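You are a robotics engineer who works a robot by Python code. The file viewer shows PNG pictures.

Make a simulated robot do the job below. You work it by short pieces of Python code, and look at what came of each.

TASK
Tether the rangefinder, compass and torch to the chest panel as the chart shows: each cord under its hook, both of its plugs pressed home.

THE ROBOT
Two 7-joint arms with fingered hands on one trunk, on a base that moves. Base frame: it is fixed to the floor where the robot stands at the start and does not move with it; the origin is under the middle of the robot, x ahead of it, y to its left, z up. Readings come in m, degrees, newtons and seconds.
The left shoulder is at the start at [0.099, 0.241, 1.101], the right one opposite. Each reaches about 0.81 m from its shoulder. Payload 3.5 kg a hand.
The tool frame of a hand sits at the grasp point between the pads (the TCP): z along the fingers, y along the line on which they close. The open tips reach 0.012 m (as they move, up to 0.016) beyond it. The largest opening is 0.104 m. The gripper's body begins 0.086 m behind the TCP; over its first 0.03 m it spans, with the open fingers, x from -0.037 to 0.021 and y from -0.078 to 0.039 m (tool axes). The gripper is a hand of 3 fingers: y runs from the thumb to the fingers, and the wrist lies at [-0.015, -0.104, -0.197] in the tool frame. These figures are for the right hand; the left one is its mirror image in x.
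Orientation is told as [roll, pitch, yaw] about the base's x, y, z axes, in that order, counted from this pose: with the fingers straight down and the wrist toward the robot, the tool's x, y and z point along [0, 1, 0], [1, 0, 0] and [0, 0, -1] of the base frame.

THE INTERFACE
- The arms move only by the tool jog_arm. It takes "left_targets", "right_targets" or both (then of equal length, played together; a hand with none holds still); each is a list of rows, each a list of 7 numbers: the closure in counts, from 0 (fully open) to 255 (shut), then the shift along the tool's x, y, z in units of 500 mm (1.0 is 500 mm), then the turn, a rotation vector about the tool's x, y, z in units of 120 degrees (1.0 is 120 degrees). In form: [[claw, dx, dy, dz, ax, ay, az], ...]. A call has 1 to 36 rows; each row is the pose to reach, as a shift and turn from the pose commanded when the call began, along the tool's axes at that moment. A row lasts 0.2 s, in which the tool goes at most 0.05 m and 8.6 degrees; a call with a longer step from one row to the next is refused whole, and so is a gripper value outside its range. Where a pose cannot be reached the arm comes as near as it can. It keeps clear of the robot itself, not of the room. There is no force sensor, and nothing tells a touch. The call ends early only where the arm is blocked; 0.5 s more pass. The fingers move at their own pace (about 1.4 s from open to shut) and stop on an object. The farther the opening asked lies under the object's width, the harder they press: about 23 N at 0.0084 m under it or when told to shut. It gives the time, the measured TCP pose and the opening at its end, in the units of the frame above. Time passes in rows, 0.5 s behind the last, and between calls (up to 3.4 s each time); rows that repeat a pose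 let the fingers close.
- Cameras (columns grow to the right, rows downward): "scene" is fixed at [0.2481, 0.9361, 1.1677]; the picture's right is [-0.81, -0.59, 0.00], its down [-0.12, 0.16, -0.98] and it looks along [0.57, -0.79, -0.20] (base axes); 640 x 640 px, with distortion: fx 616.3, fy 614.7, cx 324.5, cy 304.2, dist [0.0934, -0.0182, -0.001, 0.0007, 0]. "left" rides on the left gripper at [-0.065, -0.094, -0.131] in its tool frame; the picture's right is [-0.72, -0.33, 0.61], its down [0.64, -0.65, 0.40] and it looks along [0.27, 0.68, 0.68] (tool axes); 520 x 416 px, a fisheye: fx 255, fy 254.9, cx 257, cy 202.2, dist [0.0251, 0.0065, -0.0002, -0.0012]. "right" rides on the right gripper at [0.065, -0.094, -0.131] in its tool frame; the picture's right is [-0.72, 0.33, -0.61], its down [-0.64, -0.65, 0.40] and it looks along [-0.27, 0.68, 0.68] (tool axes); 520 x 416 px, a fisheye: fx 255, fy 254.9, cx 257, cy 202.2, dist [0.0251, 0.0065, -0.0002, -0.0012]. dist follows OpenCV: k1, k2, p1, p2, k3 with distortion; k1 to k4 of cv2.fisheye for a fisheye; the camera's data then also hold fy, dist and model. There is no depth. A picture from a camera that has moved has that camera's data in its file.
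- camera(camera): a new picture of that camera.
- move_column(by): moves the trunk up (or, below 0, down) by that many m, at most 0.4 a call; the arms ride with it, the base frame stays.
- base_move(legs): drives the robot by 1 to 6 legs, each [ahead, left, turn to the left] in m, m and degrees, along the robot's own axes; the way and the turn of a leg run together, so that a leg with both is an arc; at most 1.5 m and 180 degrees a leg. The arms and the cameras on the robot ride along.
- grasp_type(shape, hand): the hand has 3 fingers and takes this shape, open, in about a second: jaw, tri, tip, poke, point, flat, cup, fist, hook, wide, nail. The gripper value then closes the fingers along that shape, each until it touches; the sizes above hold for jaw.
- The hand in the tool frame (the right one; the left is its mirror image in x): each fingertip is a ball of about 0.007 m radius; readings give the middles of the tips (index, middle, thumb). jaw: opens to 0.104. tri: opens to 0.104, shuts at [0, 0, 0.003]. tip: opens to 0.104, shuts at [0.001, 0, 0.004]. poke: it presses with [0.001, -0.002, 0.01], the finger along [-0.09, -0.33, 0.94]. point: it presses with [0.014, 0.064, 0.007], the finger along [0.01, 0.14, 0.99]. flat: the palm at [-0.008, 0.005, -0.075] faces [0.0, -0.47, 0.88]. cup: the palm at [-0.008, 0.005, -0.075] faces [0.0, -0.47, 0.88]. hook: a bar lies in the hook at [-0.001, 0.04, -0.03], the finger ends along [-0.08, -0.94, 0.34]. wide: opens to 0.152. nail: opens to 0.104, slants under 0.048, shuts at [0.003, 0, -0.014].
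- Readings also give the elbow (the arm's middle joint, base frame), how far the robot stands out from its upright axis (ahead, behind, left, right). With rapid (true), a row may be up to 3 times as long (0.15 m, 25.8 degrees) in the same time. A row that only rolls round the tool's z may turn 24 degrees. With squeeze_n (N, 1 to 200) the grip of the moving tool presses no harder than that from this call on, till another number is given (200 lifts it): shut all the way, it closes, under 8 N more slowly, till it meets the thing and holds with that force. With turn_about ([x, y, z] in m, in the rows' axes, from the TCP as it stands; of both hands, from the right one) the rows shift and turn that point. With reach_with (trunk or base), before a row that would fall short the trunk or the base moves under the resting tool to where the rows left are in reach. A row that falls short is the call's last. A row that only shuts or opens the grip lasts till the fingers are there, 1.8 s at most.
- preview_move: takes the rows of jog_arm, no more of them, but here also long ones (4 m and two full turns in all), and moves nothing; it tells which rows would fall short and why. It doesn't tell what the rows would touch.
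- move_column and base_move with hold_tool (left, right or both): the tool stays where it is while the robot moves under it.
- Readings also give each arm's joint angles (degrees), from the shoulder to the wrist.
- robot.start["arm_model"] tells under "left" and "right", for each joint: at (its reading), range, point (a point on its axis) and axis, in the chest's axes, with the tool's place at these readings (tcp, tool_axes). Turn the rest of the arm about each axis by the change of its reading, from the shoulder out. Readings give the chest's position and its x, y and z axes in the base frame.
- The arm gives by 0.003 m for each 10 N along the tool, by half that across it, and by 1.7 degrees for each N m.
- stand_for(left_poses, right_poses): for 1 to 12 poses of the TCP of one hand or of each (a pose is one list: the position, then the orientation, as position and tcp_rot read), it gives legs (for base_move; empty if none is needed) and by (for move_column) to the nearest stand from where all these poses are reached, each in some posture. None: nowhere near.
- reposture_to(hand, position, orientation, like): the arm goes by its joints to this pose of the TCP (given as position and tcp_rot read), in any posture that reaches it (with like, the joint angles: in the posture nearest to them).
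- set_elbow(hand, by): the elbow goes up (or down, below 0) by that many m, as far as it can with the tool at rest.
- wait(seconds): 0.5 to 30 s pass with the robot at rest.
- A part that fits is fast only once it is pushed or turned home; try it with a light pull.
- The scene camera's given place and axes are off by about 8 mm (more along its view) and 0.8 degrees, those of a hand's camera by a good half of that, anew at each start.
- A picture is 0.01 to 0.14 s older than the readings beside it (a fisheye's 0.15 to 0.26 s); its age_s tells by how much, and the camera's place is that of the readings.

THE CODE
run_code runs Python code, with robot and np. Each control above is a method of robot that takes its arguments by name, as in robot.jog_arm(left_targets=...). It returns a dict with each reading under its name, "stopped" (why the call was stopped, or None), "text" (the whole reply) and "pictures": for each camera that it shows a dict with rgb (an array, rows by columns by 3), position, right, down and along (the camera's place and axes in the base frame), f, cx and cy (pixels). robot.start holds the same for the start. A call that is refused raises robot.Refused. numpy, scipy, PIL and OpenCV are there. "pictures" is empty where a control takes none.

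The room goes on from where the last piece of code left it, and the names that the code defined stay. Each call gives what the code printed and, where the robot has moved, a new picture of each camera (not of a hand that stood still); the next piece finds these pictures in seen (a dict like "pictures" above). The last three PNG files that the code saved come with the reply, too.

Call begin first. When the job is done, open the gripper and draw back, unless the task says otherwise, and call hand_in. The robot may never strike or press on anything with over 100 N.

Request:
begin()

```text
The code runs in /workdir/runs/start0.
time: 0.0
left_position: [0.4298, 0.1988, 1.1838]
left_tcp_rot: [0.0, 0.0, 0.0]
left_finger_gap: 0.1038
left_shape: jaw
left_fingertips: [[-0.0058, 0.0579, 0.0029], [0.0112, 0.059, 0.0037], [0.0003, -0.0595, 0.0019]]
left_joint angles: [127.9, 44.8, -57.7, 115.1, 92.4, -115.2, 68.5]
left_elbow: [0.3036, 0.4321, 1.2131]
right_position: [0.5627, -0.1406, 1.1274]
right_tcp_rot: [0.0, -0.1, 0.0]
right_finger_gap: 0.1033
right_shape: jaw
right_fingertips: [[0.0054, 0.0575, 0.0027], [-0.0111, 0.0585, 0.004], [0.0003, -0.0586, 0.002]]
right_joint angles: [106.0, 24.5, -48.6, 95.9, 59.0, -115.2, 52.8]
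right_elbow: [0.3816, -0.348, 1.1372]
trunk travel left (down, up): [-0.2, 0.554]
robot x, y, heading: [0.0001, 0.003, 0.1]
stands out: [0.639, 0.24, 0.509, 0.421]
chest position: [0.0791, -0.0003, 1.1057]
chest axes: [[0.9751, 0.0, -0.2216], [0.0, 1.0, 0.0], [0.2216, 0.0, 0.9751]]
at 0 s; pictures: scene, right, left
```

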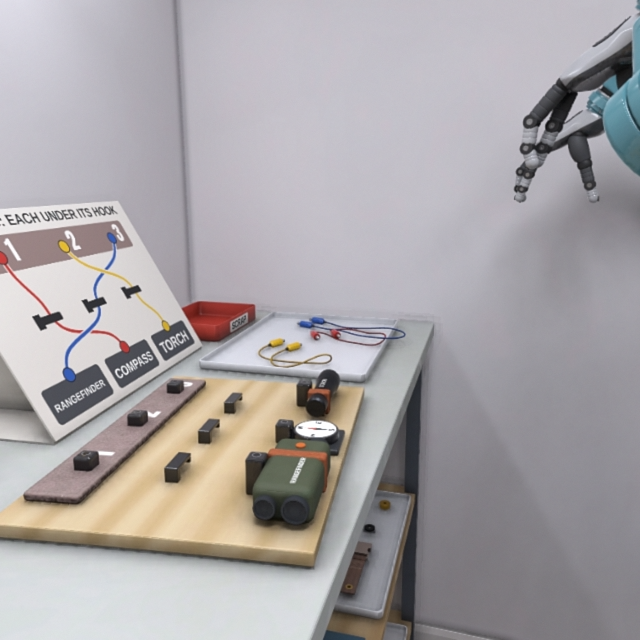

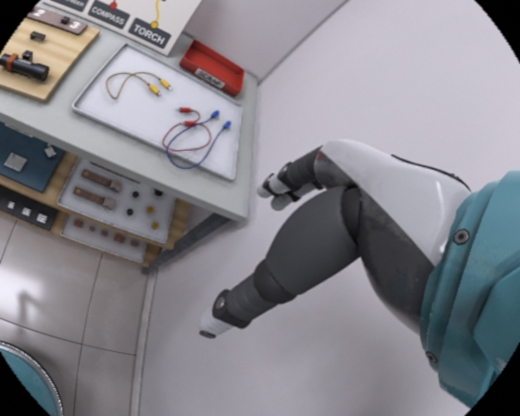

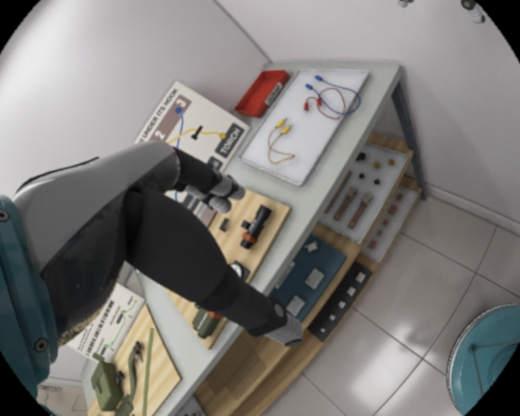

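```python
import os, time
print(os.getcwd(), os.listdir('.'))
s=robot.start
for k,v in s.items():
    if k not in('pictures','text'): print(k,v)
for c,p in s['pictures'].items():
    print(c,{k:v for k,v in p.items() if k!='rgb'})
from PIL import Image
im=Image.fromarray(s['pictures']['scene']['rgb'])
im.crop((0,180,450,600)).resize((1350,1260),Image.LANCZOS).save('a.png')
```

```text
/workdir/runs/start0 ['now.json', '.link', '.new', '.mark', '.shown', 'printed.txt', 'pics']
stopped None
time 0.0
left_position [0.4298, 0.1988, 1.1838]
left_tcp_rot [0.0, 0.0, 0.0]
left_finger_gap 0.1038
left_shape jaw
left_fingertips [[-0.0058, 0.0579, 0.0029], [0.0112, 0.059, 0.0037], [0.0003, -0.0595, 0.0019]]
left_joint angles [127.9, 44.8, -57.7, 115.1, 92.4, -115.2, 68.5]
left_elbow [0.3036, 0.4321, 1.2131]
right_position [0.5627, -0.1406, 1.1274]
right_tcp_rot [0.0, -0.1, 0.0]
right_finger_gap 0.1033
right_shape jaw
right_fingertips [[0.0054, 0.0575, 0.0027], [-0.0111, 0.0585, 0.004], [0.0003, -0.0586, 0.002]]
right_joint angles [106.0, 24.5, -48.6, 95.9, 59.0, -115.2, 52.8]
right_elbow [0.3816, -0.348, 1.1372]
trunk travel left (down, up) [-0.2, 0.554]
robot x, y, heading [0.0001, 0.003, 0.1]
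stands out [0.639, 0.24, 0.509, 0.421]
chest position [0.0791, -0.0003, 1.1057]
chest axes [[0.9751, 0.0, -0.2216], [0.0, 1.0, 0.0], [0.2216, 0.0, 0.9751]]
arm_model {'left': {'at': [127.93, 44.84, -57.66, 115.15, 92.45, -115.17, 68.47], 'range': [[-66.0, 170.0], [-23.0, 147.0], [-147.0, 147.0], [2.0, 144.0], [-164.0, 164.0], [-115.0, 115.0], [-172.0, 172.0]], 'point': [[0.02, 0.1735, 0.0], [0.02, 0.2405, 0.0], [0.0706, 0.3043, 0.0394], [0.1927, 0.436, 0.1541], [0.1992, 0.372, 0.2221], [0.1784, 0.2126, 0.3221], [0.2204, 0.2126, 0.2866]], 'axis': [[0.0, -1.0, 0.0], [-0.6146, 0.0, 0.7888], [-0.5593, -0.7052, -0.4358], [0.8169, -0.3793, -0.4346], [0.1099, 0.8419, -0.5283], [-0.6006, -0.3672, -0.7102], [-0.7635, -0.0002, 0.6458]], 'slides': [False, False, False, False, False, False, False], 'tcp': [0.3239, 0.1976, 0.1528], 'tool_axes': [[-0.0003, 1.0, 0.0], [0.9752, 0.0003, 0.2211], [0.2211, 0.0, -0.9752]]}, 'right': {'at': [105.96, 24.54, -48.63, 95.86, 59.05, -115.17, 52.83], 'range': [[-66.0, 170.0], [-23.0, 147.0], [-147.0, 147.0], [2.0, 144.0], [-164.0, 164.0], [-115.0, 115.0], [-172.0, 172.0]], 'point': [[0.02, -0.1735, 0.0], [0.02, -0.2405, 0.0], [0.0991, -0.2781, 0.0226], [0.2872, -0.3462, 0.0962], [0.315, -0.2918, 0.1671], [0.3203, -0.1552, 0.2981], [0.3623, -0.1552, 0.2626]], 'axis': [[0.0, -1.0, 0.0], [0.275, 0.0, -0.9614], [0.8746, -0.4154, 0.2502], [-0.4703, -0.6013, 0.646], [0.028, 0.7215, 0.6919], [0.5145, -0.6038, 0.6088], [0.7638, 0.0, -0.6455]], 'slides': [False, False, False, False, False, False, False], 'tcp': [0.4658, -0.1401, 0.1288], 'tool_axes': [[-0.0004, 1.0, -0.0004], [0.9752, 0.0004, 0.2215], [0.2215, -0.0003, -0.9752]]}}
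scene {'position': array([0.2481, 0.9361, 1.1677]), 'right': array([-0.8101, -0.5863,  0.    ]), 'down': array([-0.1166,  0.1611, -0.98  ]), 'along': array([ 0.5746, -0.7939, -0.1989]), 'f': 616.3, 'cx': 324.5, 'cy': 304.2, 'fy': 614.7, 'dist': array([ 0.0934, -0.0182, -0.001 ,  0.0007,  0.    ]), 'model': 'radial', 'age_s': 0.033}
right {'position': array([ 0.4686, -0.0754,  1.2586]), 'right': array([ 0.3287, -0.7184,  0.613 ]), 'down': array([-0.6515, -0.6425, -0.4035]), 'along': array([ 0.6837, -0.2667, -0.6792]), 'f': 255.0, 'cx': 257.0, 'cy': 202.2, 'fy': 254.9, 'dist': array([ 0.0251,  0.0065, -0.0002, -0.0012]), 'model': 'fisheye', 'age_s': 0.202}
left {'position': array([0.336 , 0.1321, 1.315 ]), 'right': array([-0.3259, -0.7196, -0.6131]), 'down': array([-0.6542,  0.6399, -0.4032]), 'along': array([ 0.6825,  0.2697, -0.6794]), 'f': 255.0, 'cx': 257.0, 'cy': 202.2, 'fy': 254.9, 'dist': array([ 0.0251,  0.0065, -0.0002, -0.0012]), 'model': 'fisheye', 'age_s': 0.194}
at 0 s; pictures: a.png
```

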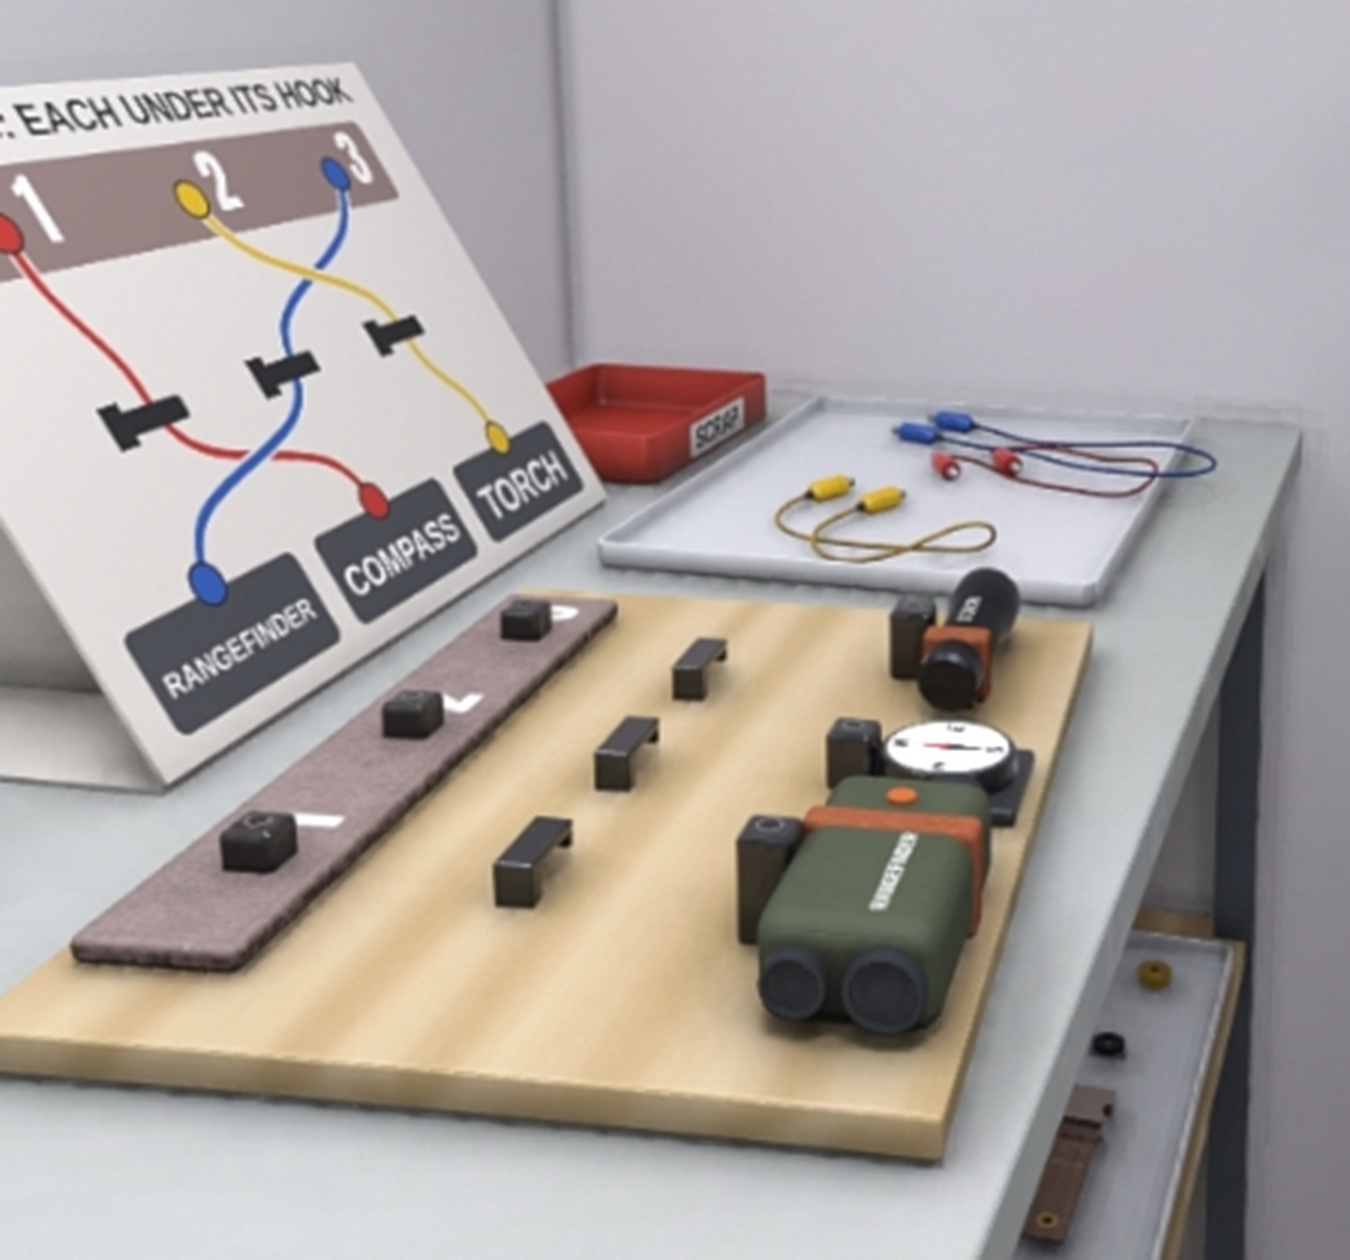

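```python
lib = r'''
import numpy as np, cv2, pickle, os
from PIL import Image, ImageDraw
from scipy.spatial.transform import Rotation as Rot
from scipy.optimize import least_squares
np.set_printoptions(precision=4, suppress=True, linewidth=160)
R0=np.array([[0,1,0],[1,0,0],[0,0,-1.]]).T
def rpy2R(rpy): return Rot.from_euler('xyz',rpy,degrees=True).as_matrix()@R0
def R2rpy(R): return Rot.from_matrix(R@R0.T).as_euler('xyz',degrees=True)
def camR(c): 
    M=np.stack([c['right'],c['down'],c['along']],1); u,s,vt=np.linalg.svd(M); return u@vt
def K(c): return np.array([[c['f'],0,c['cx']],[0,c.get('fy',c['f']),c['cy']],[0,0,1.]])
def ray(c,uv):
    uv=np.array(uv,float).reshape(-1,2)
    if c['model']=='fisheye':
        x=(uv[:,0]-c['cx'])/c['f']; y=(uv[:,1]-c['cy'])/c['fy']; td=np.hypot(x,y); t=td.copy(); k=c['dist']
        for _ in range(20): t=td/(1+k[0]*t**2+k[1]*t**4+k[2]*t**6+k[3]*t**8)
        s=np.sin(t)/np.maximum(td,1e-9); d=np.stack([x*s,y*s,np.cos(t)],1)
    else:
        p=cv2.undistortPoints(uv.reshape(-1,1,2),K(c),np.array(c['dist'])).reshape(-1,2)
        d=np.c_[p,np.ones(len(p))]; d/=np.linalg.norm(d,axis=1)[:,None]
    d=d@camR(c).T
    return d[0] if len(d)==1 else d
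def proj(c,P):
    P=np.array(P,float); sh=P.shape[:-1]; q=(P.reshape(-1,3)-c['position'])@camR(c); k=c['dist']
    if c['model']=='fisheye':
        r=np.hypot(q[:,0],q[:,1]); t=np.arctan2(r,q[:,2]); td=t*(1+k[0]*t**2+k[1]*t**4+k[2]*t**6+k[3]*t**8)
        x=q[:,0]*td/np.maximum(r,1e-12); y=q[:,1]*td/np.maximum(r,1e-12)
    else:
        a=q[:,0]/q[:,2]; b=q[:,1]/q[:,2]; r2=a*a+b*b; f=1+k[0]*r2+k[1]*r2**2+k[4]*r2**3
        x=a*f+2*k[2]*a*b+k[3]*(r2+2*a*a); y=b*f+k[2]*(r2+2*b*b)+2*k[3]*a*b
    return np.stack([x*c['f']+c['cx'],y*c['fy']+c['cy']],1).reshape(sh+(2,))
def onz(c,uv,z):
    d=ray(c,uv); t=(z-c['position'][2])/d[...,2]
    return c['position']+d*np.array(t)[...,None]
def tri(obs):
    A=np.zeros((3,3)); b=np.zeros(3)
    for c,uv in obs:
        d=ray(c,uv); M=np.eye(3)-np.outer(d,d); A+=M; b+=M@c['position']
    P=np.linalg.solve(A,b)
    r=least_squares(lambda P: np.concatenate([proj(c,P)-np.array(uv) for c,uv in obs]),P)
    return r.x, np.round(r.fun,1)
def zoom(c,box,s=4,name='a.png',grid=20,marks=None):
    rgb=c['rgb'] if isinstance(c,dict) else c
    x0,y0,x1,y1=[int(b) for b in box]
    im=Image.fromarray(rgb).crop((x0,y0,x1,y1)).resize(((x1-x0)*s,(y1-y0)*s),Image.BICUBIC)
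    d=ImageDraw.Draw(im)
    if grid:
        for x in range((x0//grid+1)*grid,x1,grid):
            X=(x-x0+.5)*s; d.line([X,0,X,8],fill=(255,0,255)); d.text((X+2,8),str(x),fill=(255,0,255))
            for y in range((y0//grid+1)*grid,y1,grid):
                Y=(y-y0+.5)*s; d.line([X-2,Y,X+2,Y],fill=(255,0,255)); d.line([X,Y-2,X,Y+2],fill=(255,0,255))
        for y in range((y0//grid+1)*grid,y1,grid):
            Y=(y-y0+.5)*s; d.line([0,Y,8,Y],fill=(255,0,255)); d.text((10,Y-5),str(y),fill=(255,0,255))
    if marks is not None:
        for m in np.array(marks).reshape(-1,2):
            X=(m[0]-x0+.5)*s; Y=(m[1]-y0+.5)*s; d.ellipse([X-2,Y-2,X+2,Y+2],fill=(0,255,0))
    if name: im.save(name)
    return im
'''
open('lib.py','w').write(lib); exec(lib)
P0=robot.start['pictures']
zoom(P0['right'],(0,0,280,220),5,'a.png')
zoom(P0['left'],(130,50,410,350),4,'b.png')
```

```text
at 0 s; pictures: a.png, b.png
```

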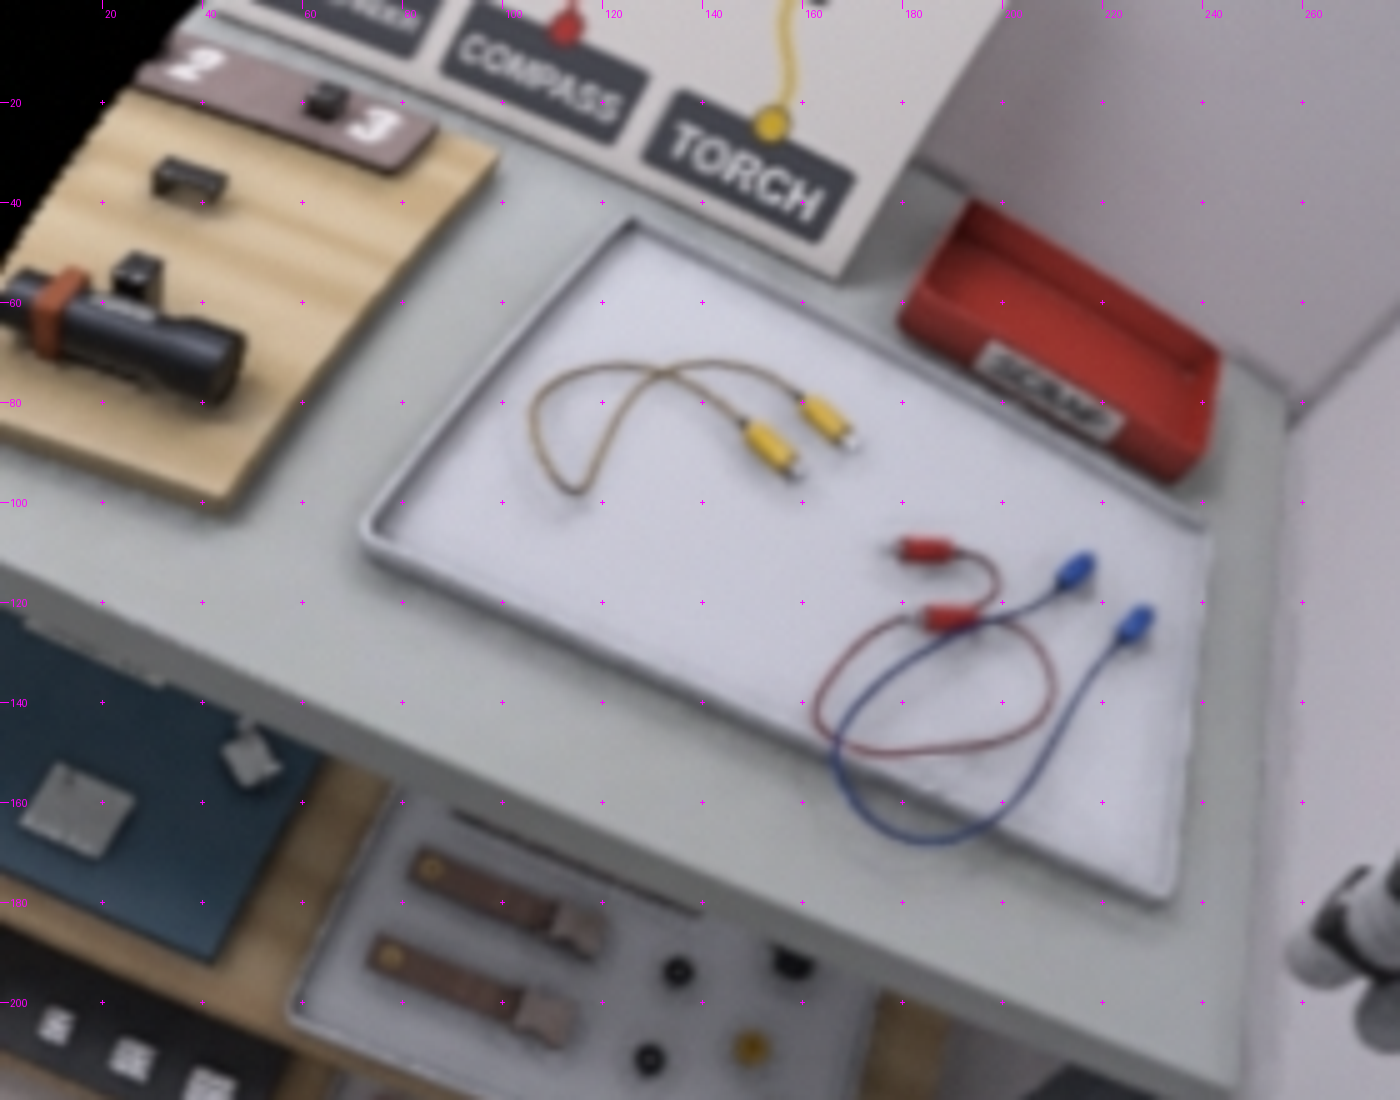

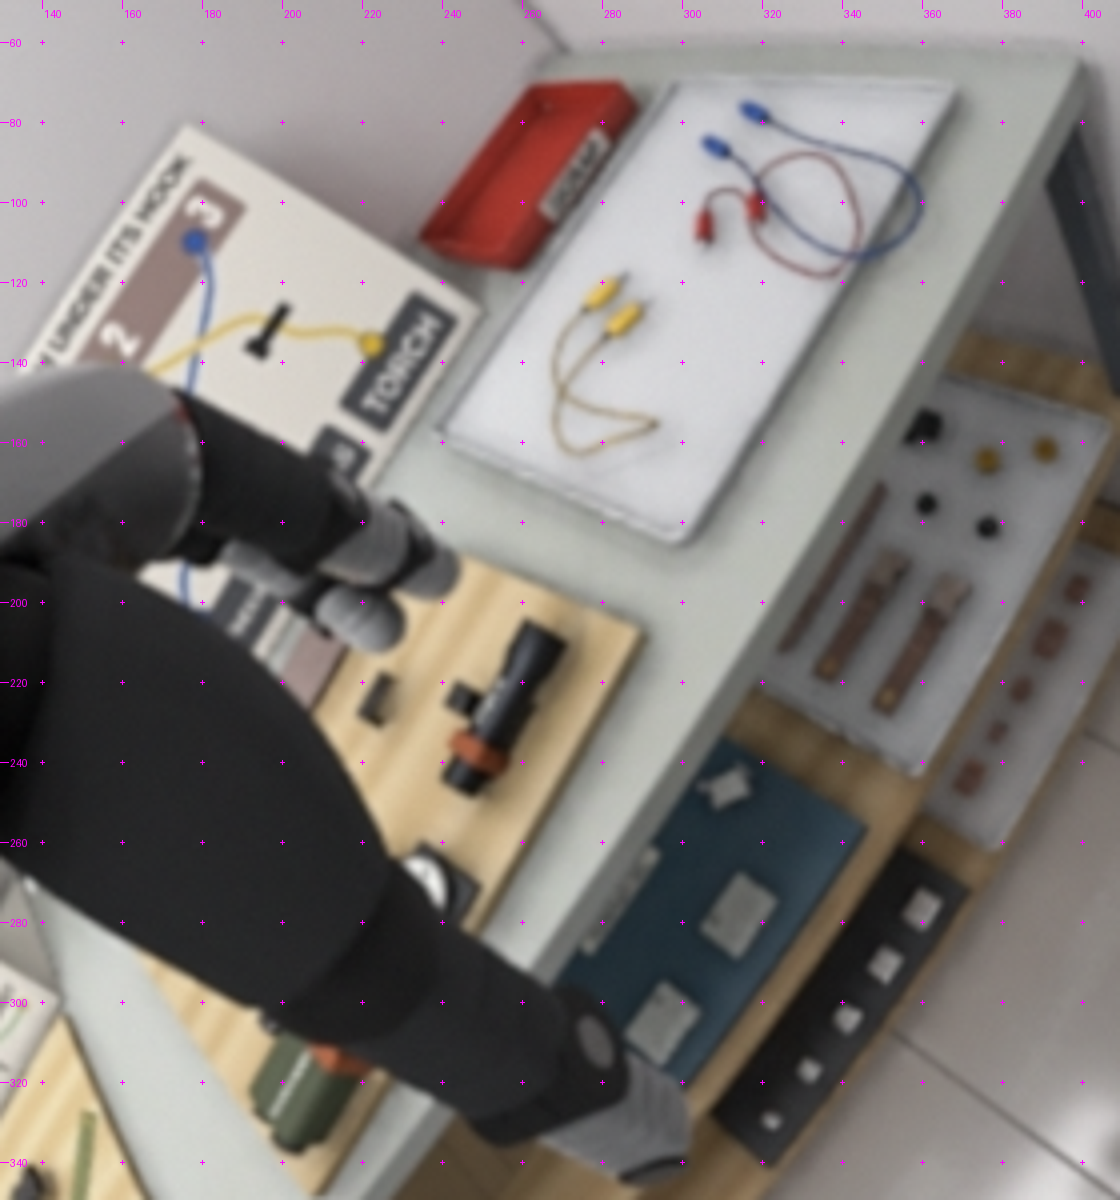

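```python
S,Rr,L=P0['scene'],P0['right'],P0['left']
def sc(x,y): return (x/3-.33,180+y/3-.33)
pts={
'yA':[(S,sc(830,488)),(Rr,(164.5,83.5)),(L,(280,122.5))],
'yB':[(S,sc(881,499)),(Rr,(153.5,89.5)),(L,(285.5,129))],
'rA':[(S,sc(944,464)),(Rr,(185,109.5)),(L,(305.5,106))],
'rB':[(S,sc(1006,461)),(Rr,(189.5,123)),(L,(318.5,101))],
'bA':[(S,sc(918,433)),(Rr,(214.5,114)),(L,(308.5,86))],
'bB':[(S,sc(953,421)),(Rr,(226.5,124.5)),(L,(318,77.5))],
'panelNR':[(S,sc(1092,624)),(Rr,(44,99)),(L,(290,206))],
'benchNR':[(S,sc(1300,430)),(Rr,(247,217)),(L,(400,64))],
'torchsock':[(S,sc(913,602)),(Rr,(27.5,53)),(L,(244,223))],
'hook3':[(S,sc(700,652)),(Rr,(37,34)),(L,(223,224))],
'sock3':[(S,sc(526,605)),(Rr,(65,18))],
'torchdot':[(S,sc(497,437)),(Rr,(154,24)),(L,(222.5,135.5))],
'chartBR':[(S,sc(605,503)),(Rr,(167,55)),(L,(250,128))],
}
for k,o in pts.items(): print(k,*tri(o))
```

```text
yA [0.9449 0.1215 0.8803] [-0.3  0.4 -0.1 -2.7  3.3 -0.3]
yB [0.9049 0.1225 0.8797] [-0.2  0.6 -0.1 -3.1  3.6 -0.3]
rA [0.9229 0.037  0.8805] [-0.2  0.6 -0.1 -2.6  3.  -0.5]
rB [0.8987 0.0044 0.8801] [-0.4  0.2  0.1 -2.2  3.   0.2]
bA [ 0.9849 -0.0169  0.8817] [-0.2  0.5  0.2 -2.5  2.9 -0.1]
bB [ 0.9851 -0.0566  0.8824] [-0.1  0.5  0.2 -2.5  2.8 -0.2]
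panelNR [0.6907 0.2314 0.8781] [-0.4  0.4 -0.7 -2.4  3.2 -0.4]
benchNR [ 0.8064 -0.2206  0.8716] [-0.9 -0.5 -0.4 -0.8  2.2 -0. ]
torchsock [0.7149 0.3357 0.9113] [ 0.2  1.3 -0.8 -4.   3.3 -1.2]
hook3 [0.7767 0.4025 0.8959] [ 0.2  1.  -0.7 -3.5  2.7 -1.1]
sock3 [0.8667 0.4169 0.9024] [ 0.8  1.4  1.2 -2.6]
torchdot [1.0477 0.2812 0.9277] [-0.   0.8  0.  -2.9  2.5 -0.6]
chartBR [1.0511 0.2026 0.8728] [-0.5  0.  -0.8 -2.1  3.1 -0.9]
at 0 s; pictures: none, as the robot has not moved
```

```python
lib2=r'''
def ortho(c,cen,half,z,res=0.001,ang=0,name=None,grid=0.05,marks=None):
    # image up = direction ang (deg) ; left = ang+90
    hx,hy=(half,half) if np.isscalar(half) else half
    a=np.radians(ang); u=np.array([np.cos(a),np.sin(a),0]); v=np.array([-np.sin(a),np.cos(a),0])
    n=int(round(2*hx/res)); m=int(round(2*hy/res))
    I,J=np.mgrid[0:n,0:m]
    P=np.array([cen[0],cen[1],z])+(hx-(I+.5)*res)[...,None]*u+(hy-(J+.5)*res)[...,None]*v
    uv=proj(c,P).astype(np.float32)
    uv[((P-c['position'])@c['along'])<0]=-10
    img=cv2.remap(c['rgb'],uv[...,0],uv[...,1],cv2.INTER_CUBIC)
    im=Image.fromarray(img); d=ImageDraw.Draw(im)
    cu=cen[0]*u[0]+cen[1]*u[1]; cv=cen[0]*v[0]+cen[1]*v[1]
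    if grid:
        us=np.arange(np.ceil((cu-hx)/grid),(cu+hx)/grid)*grid; vs=np.arange(np.ceil((cv-hy)/grid),(cv+hy)/grid)*grid
        for U in us:
            Y=(hx-(U-cu))/res; d.text((2,Y-5),'%.3f'%U,fill=(255,0,255))
            for V in vs:
                X=(hy-(V-cv))/res; d.line([X-3,Y,X+3,Y],fill=(255,0,255)); d.line([X,Y-3,X,Y+3],fill=(255,0,255))
        for V in vs:
            X=(hy-(V-cv))/res; d.text((X-12,2),'%.3f'%V,fill=(255,0,255))
    if marks is not None:
        for mk in marks:
            U=mk[0]*u[0]+mk[1]*u[1]; V=mk[0]*v[0]+mk[1]*v[1]; X=(hy-(V-cv))/res; Y=(hx-(U-cu))/res
            d.ellipse([X-2,Y-2,X+2,Y+2],fill=(0,255,0))
    if name: im.save(name)
    return im
'''
open('lib.py','a').write(lib2); exec(lib2)
ortho(S,(0.75,0.3),0.6,0.88,0.001,0,'a.png',0.1)
ortho(L,(0.75,0.3),0.6,0.88,0.001,0,'b.png',0.1)
```

```text
at 0 s; pictures: a.png, b.png
```

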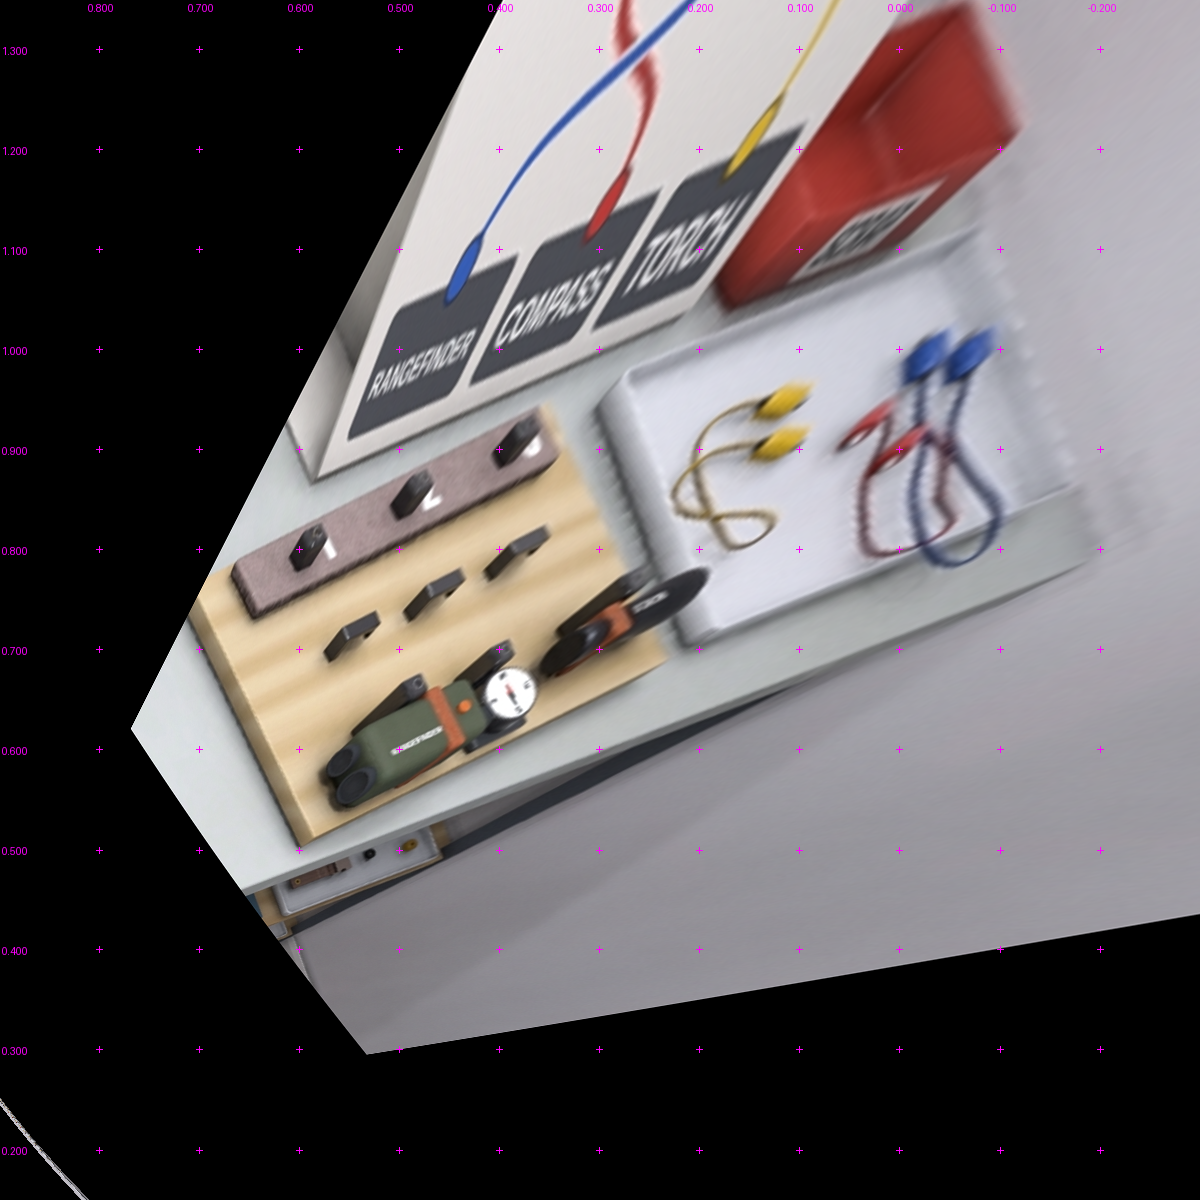

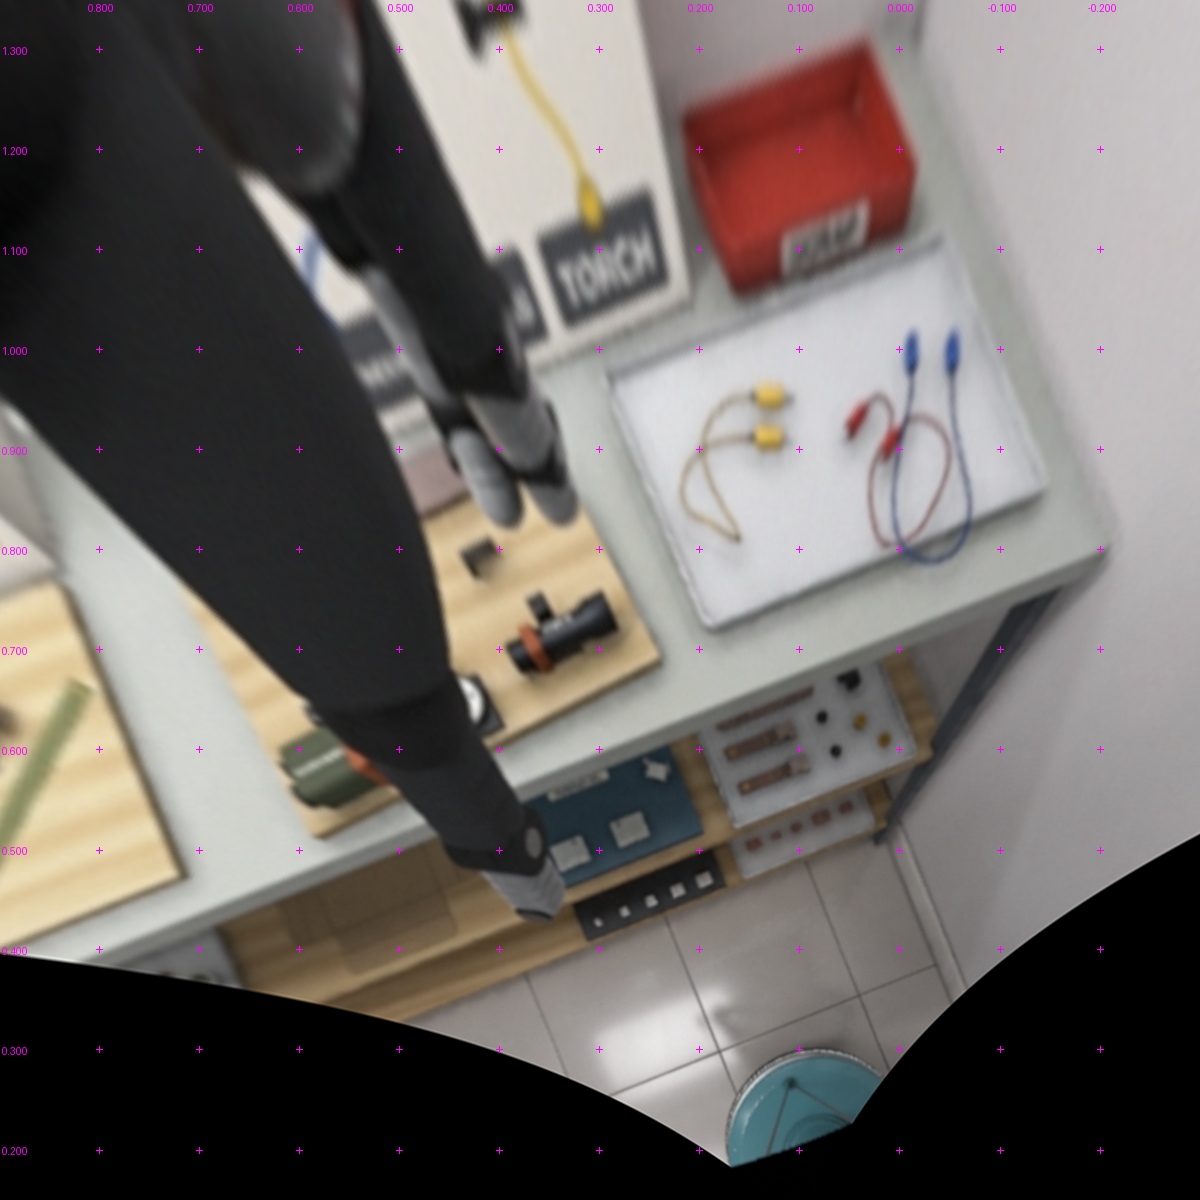

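```python
BA=21.5
def uv_(P): 
    a=np.radians(BA); P=np.array(P); return np.array([P[0]*np.cos(a)+P[1]*np.sin(a),-P[0]*np.sin(a)+P[1]*np.cos(a),P[2]])
ortho(L,(0.5,-0.1),0.7,0.0,0.0015,BA,'a.png',0.1)
ortho(Rr,(0.5,-0.1),0.7,0.0,0.0015,BA,'b.png',0.1)
for k,o in pts.items(): print(k,uv_(tri(o)[0]))
print(uv_(s['right_elbow']),uv_(s['right_position']))
print([m for m in dir(robot) if not m.startswith('_')])
print(s['text'])
```

```text
yA [ 0.9237 -0.2332  0.8803]
yB [ 0.8868 -0.2177  0.8797]
rA [ 0.8723 -0.3039  0.8805]
rB [ 0.8377 -0.3253  0.8801]
bA [ 0.9102 -0.3767  0.8817]
bB [ 0.8958 -0.4137  0.8824]
panelNR [ 0.7274 -0.0379  0.8781]
benchNR [ 0.6694 -0.5008  0.8716]
torchsock [0.7882 0.0503 0.9113]
hook3 [0.8702 0.0899 0.8959]
sock3 [0.9592 0.0702 0.9024]
torchdot [ 1.0779 -0.1223  0.9277]
chartBR [ 1.0522 -0.1968  0.8728]
[ 0.2275 -0.4636  1.1372] [ 0.472  -0.337   1.1274]
['Refused', 'start']
time: 0.0
left_position: [0.4298, 0.1988, 1.1838]
left_tcp_rot: [0.0, 0.0, 0.0]
left_finger_gap: 0.1038
left_shape: jaw
left_fingertips: [[-0.0058, 0.0579, 0.0029], [0.0112, 0.059, 0.0037], [0.0003, -0.0595, 0.0019]]
left_joint angles: [127.9, 44.8, -57.7, 115.1, 92.4, -115.2, 68.5]
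left_elbow: [0.3036, 0.4321, 1.2131]
right_position: [0.5627, -0.1406, 1.1274]
right_tcp_rot: [0.0, -0.1, 0.0]
right_finger_gap: 0.1033
right_shape: jaw
right_fingertips: [[0.0054, 0.0575, 0.0027], [-0.0111, 0.0585, 0.004], [0.0003, -0.0586, 0.002]]
right_joint angles: [106.0, 24.5, -48.6, 95.9, 59.0, -115.2, 52.8]
right_elbow: [0.3816, -0.348, 1.1372]
trunk travel left (down, up): [-0.2, 0.554]
robot x, y, heading: [0.0001, 0.003, 0.1]
stands out: [0.639, 0.24, 0.509, 0.421]
chest position: [0.0791, -0.0003, 1.1057]
chest axes: [[0.9751, 0.0, -0.2216], [0.0, 1.0, 0.0], [0.2216, 0.0, 0.9751]]
at 0 s; pictures: a.png, b.png
```

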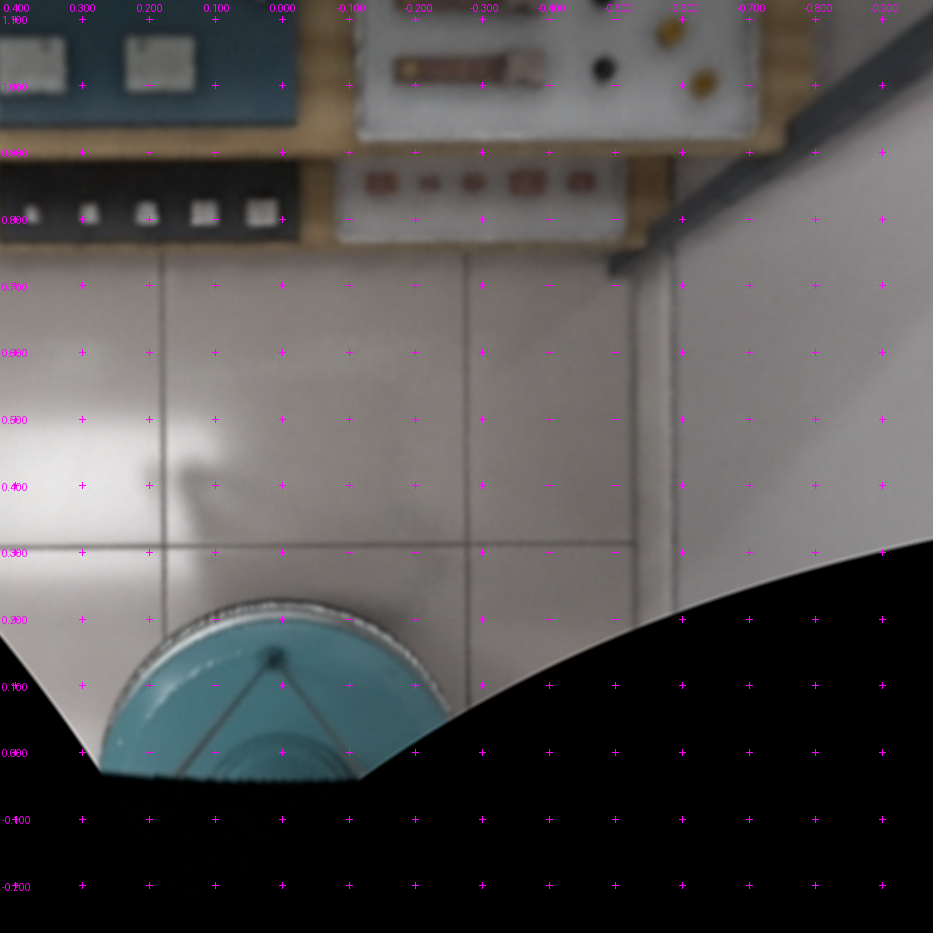

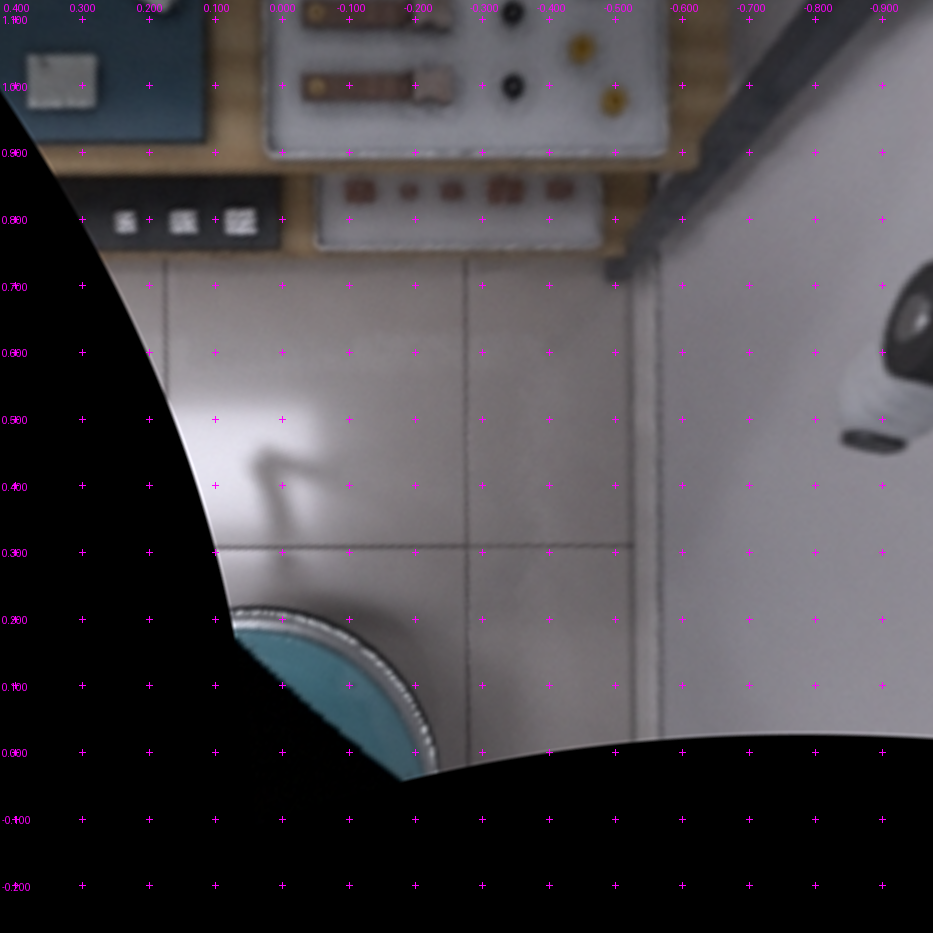

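```python
lib3=r'''
BA=21.5
RB=Rot.from_euler('z',BA,degrees=True).as_matrix()   # bench -> base
def toW(P): return np.array(P,float)@RB
def toB(P): return np.array(P,float)@RB.T
ST={}
CAL={'left':np.zeros(6),'right':np.zeros(6),'scene':np.zeros(6)}
def camW(c,name):
    d=dict(c)
    for k in('position','right','down','along'): d[k]=toW(c[k])
    d['name']=name
    d['raw']=(d['position'].copy(),camR(d))
    if name!='scene' and 'left_position' in ST: d['tool']=pose(name)
    return calc(d)
def calc(d,cal=None):
    d=dict(d); p,R=d['raw']; cal=CAL[d['name']] if cal is None else cal
    d['position']=p+R@cal[:3]; R2=R@Rot.from_rotvec(cal[3:6]).as_matrix()
    d['right'],d['down'],d['along']=R2[:,0],R2[:,1],R2[:,2]
    return d
def upd(r):
    for k,v in r.items():
        if k not in('pictures',): ST[k]=v
    if r.get('stopped'): print('STOPPED',r['stopped'])
    return r
def pose(h): return toW(ST[h+'_position']), RB.T@rpy2R(ST[h+'_tcp_rot'])
def snap(n):
    r=robot.camera(camera=n); upd(r); return camW(r['pictures'][n],n)
def status(hs=('left','right')):
    for h in hs:
        p,R=pose(h); print(h,p,'rpy',np.round(R2rpy(R),1),'gap',ST[h+'_finger_gap'],ST[h+'_shape'],'elb',np.round(toW(ST[h+'_elbow']),3),'q',ST[h+'_joint angles'])
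    b=ST['robot x, y, heading']; print('t',ST['time'],'base',toW([b[0],b[1],0])[:2],round(b[2]-BA,1),'chest',toW(ST['chest position']),'travel',ST['trunk travel left (down, up)'])
'''
open('lib.py','a').write(lib3); exec(lib3)
upd(robot.start)
V0={n:camW(P0[n],n) for n in P0}
r=upd(robot.base_move(legs=[[0,0.02,21.5],[0.26,0.06,0]]))
print(r['text']); status()
```

```text
time: 3.3
left_position: [0.5417, 0.5093, 1.1835]
left_tcp_rot: [-0.1, 0.0, 21.5]
left_finger_gap: 0.1038
left_shape: jaw
left_fingertips: [[-0.0058, 0.0579, 0.0029], [0.0112, 0.059, 0.0037], [0.0003, -0.0595, 0.0019]]
left_joint angles: [127.9, 44.8, -57.7, 115.2, 92.4, -115.2, 68.5]
left_elbow: [0.3328, 0.6844, 1.2124]
right_position: [0.7896, 0.2434, 1.1276]
right_tcp_rot: [0.0, 0.0, 21.5]
right_finger_gap: 0.1033
right_shape: jaw
right_fingertips: [[0.0054, 0.0575, 0.0027], [-0.0111, 0.0585, 0.004], [0.0003, -0.0586, 0.002]]
right_joint angles: [105.9, 24.5, -48.6, 95.9, 59.0, -115.2, 52.8]
right_elbow: [0.6968, -0.0132, 1.1371]
trunk travel left (down, up): [-0.2, 0.554]
robot x, y, heading: [0.2139, 0.1687, 21.3]
stands out: [0.639, 0.24, 0.509, 0.421]
chest position: [0.2878, 0.1968, 1.1057]
chest axes: [[0.9076, 0.3563, -0.222], [-0.3654, 0.9308, 0.0], [0.2066, 0.0811, 0.9751]]
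left [0.6907 0.2753 1.1835] rpy [-0.1  0.   0. ] gap 0.1038 jaw elb [0.56  0.515 1.212] q [127.9, 44.8, -57.7, 115.2, 92.4, -115.2, 68.5]
right [ 0.8239 -0.0629  1.1276] rpy [0. 0. 0.] gap 0.1033 jaw elb [ 0.643 -0.268  1.137] q [105.9, 24.5, -48.6, 95.9, 59.0, -115.2, 52.8]
t 3.3 base [0.2608 0.0786] -0.2 chest [0.3399 0.0776 1.1057] travel [-0.2, 0.554]
at 3 s; pictures: scene, right, left
```

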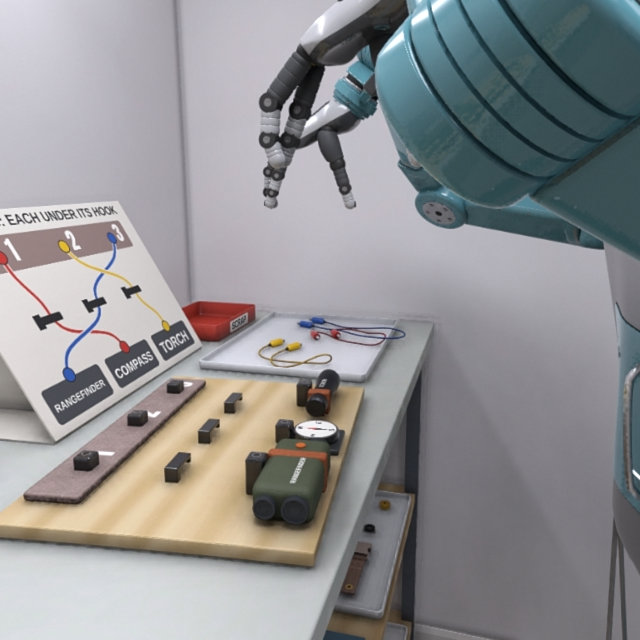

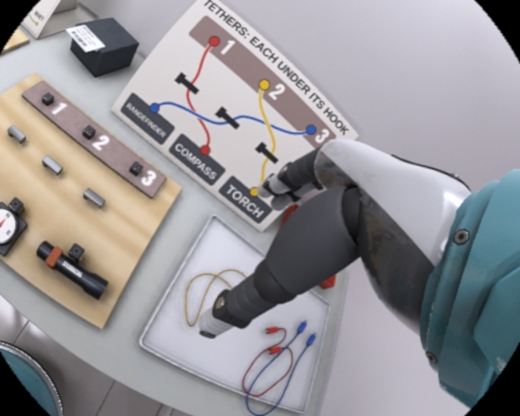

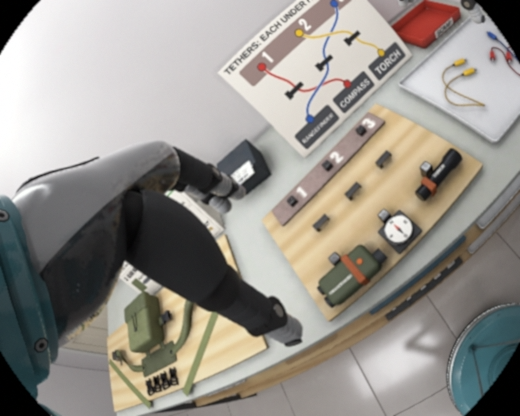

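```python
V1={n:camW(seen[n],n) for n in seen}
zoom(V1['right'],(0,0,370,330),3,'a.png',None)
zoom(V1['left'],(200,0,520,330),3,'b.png',None)
lib4=r'''
CMD={}   # last commanded pose (bench frame)
GR={'left':0,'right':0}
def rows_for(h,way,base=None,vmax=0.03,wmax=7.0):
    p0,Rb=base if base is not None else CMD.get(h,pose(h))
    rows=[]; p,R=p0,Rb; g=GR[h]
    for w in way:
        p1=np.array(w[0],float) if w[0] is not None else p; R1=w[1] if w[1] is not None else R
        g1=w[2] if len(w)>2 and w[2] is not None else g
        rv=Rot.from_matrix(R.T@R1).as_rotvec()
        n=int(max(1,np.ceil(np.linalg.norm(p1-p)/vmax-1e-6),np.ceil(np.degrees(np.linalg.norm(rv))/wmax-1e-6)))
        for i in range(1,n+1):
            t=i/n; pp=p+(p1-p)*t; RR=R@Rot.from_rotvec(rv*t).as_matrix()
            rows.append((pp,RR,g+(g1-g)*t))
        p,R,g=p1,R1,g1
    return rows
def enc(rows,base):
    p0,Rb=base
    return [[float(np.clip(g,0,255))]+list(map(float,Rb.T@(p-p0)/0.5))+list(map(float,np.degrees(Rot.from_matrix(Rb.T@R).as_rotvec())/120)) for p,R,g in rows]
def perr(h,p,R):
    q,Q=pose(h); return q-p, np.degrees(Rot.from_matrix(Q@R.T).as_rotvec())
def play(h,rows,quiet=False,**kw):
    r=None
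    while rows:
        base=CMD.get(h,pose(h)); part,rows=rows[:36],rows[36:]
        r=upd(robot.jog_arm(**{h+'_targets':enc(part,base)},**kw))
        p,R,g=part[-1]; GR[h]=g
        dp,dr=perr(h,p,R)
        short='short' in r['text'].split('time:')[0]
        pre=r['text'].split('time:')[0].strip()
        if pre: print('NOTE',pre)
        if r['stopped'] or short or np.linalg.norm(dp)>0.012 or np.linalg.norm(dr)>5:
            print('OFF',dp,dr,r['text'][-400:]); CMD.pop(h,None); return False
        CMD[h]=(p,R)
    if not quiet: print(h,'at',pose(h)[0],'err mm',np.round(dp*1000,1),'deg',np.round(dr,1),'gap',ST[h+'_finger_gap'],'elb',np.round(toW(ST[h+'_elbow']),2),'q',np.round(ST[h+'_joint angles']).astype(int))
    return True
def go(h,p=None,R=None,g=None,vmax=0.03,wmax=7.0,quiet=False,**kw):
    return play(h,rows_for(h,[(p,R,g)],vmax=vmax,wmax=wmax),quiet,**kw)
def prev(h,way):
    base=CMD.get(h,pose(h)); rows=rows_for(h,way,vmax=0.06,wmax=15)
    r=robot.preview_move(**{h+'_targets':enc(rows[:36],base)}); print(len(rows),r['text'])
    return r
'''
open('lib.py','a').write(lib4); exec(lib4)
r=prev('right',[((0.80,0.0,1.02),rpy2R([0,0,0]))])
print(r.keys())
```

```text
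3 every row is in reach
right fingertips at the last pose, as now bent (base frame): [[0.795, 0.319, 1.017], [0.802, 0.304, 1.016], [0.688, 0.271, 1.018]]
dict_keys(['stopped', 'text', 'every row is in reach', 'right fingertips at the last pose, as now bent (base frame)', 'pictures'])
at 3 s; pictures: scene, a.png, b.png
```

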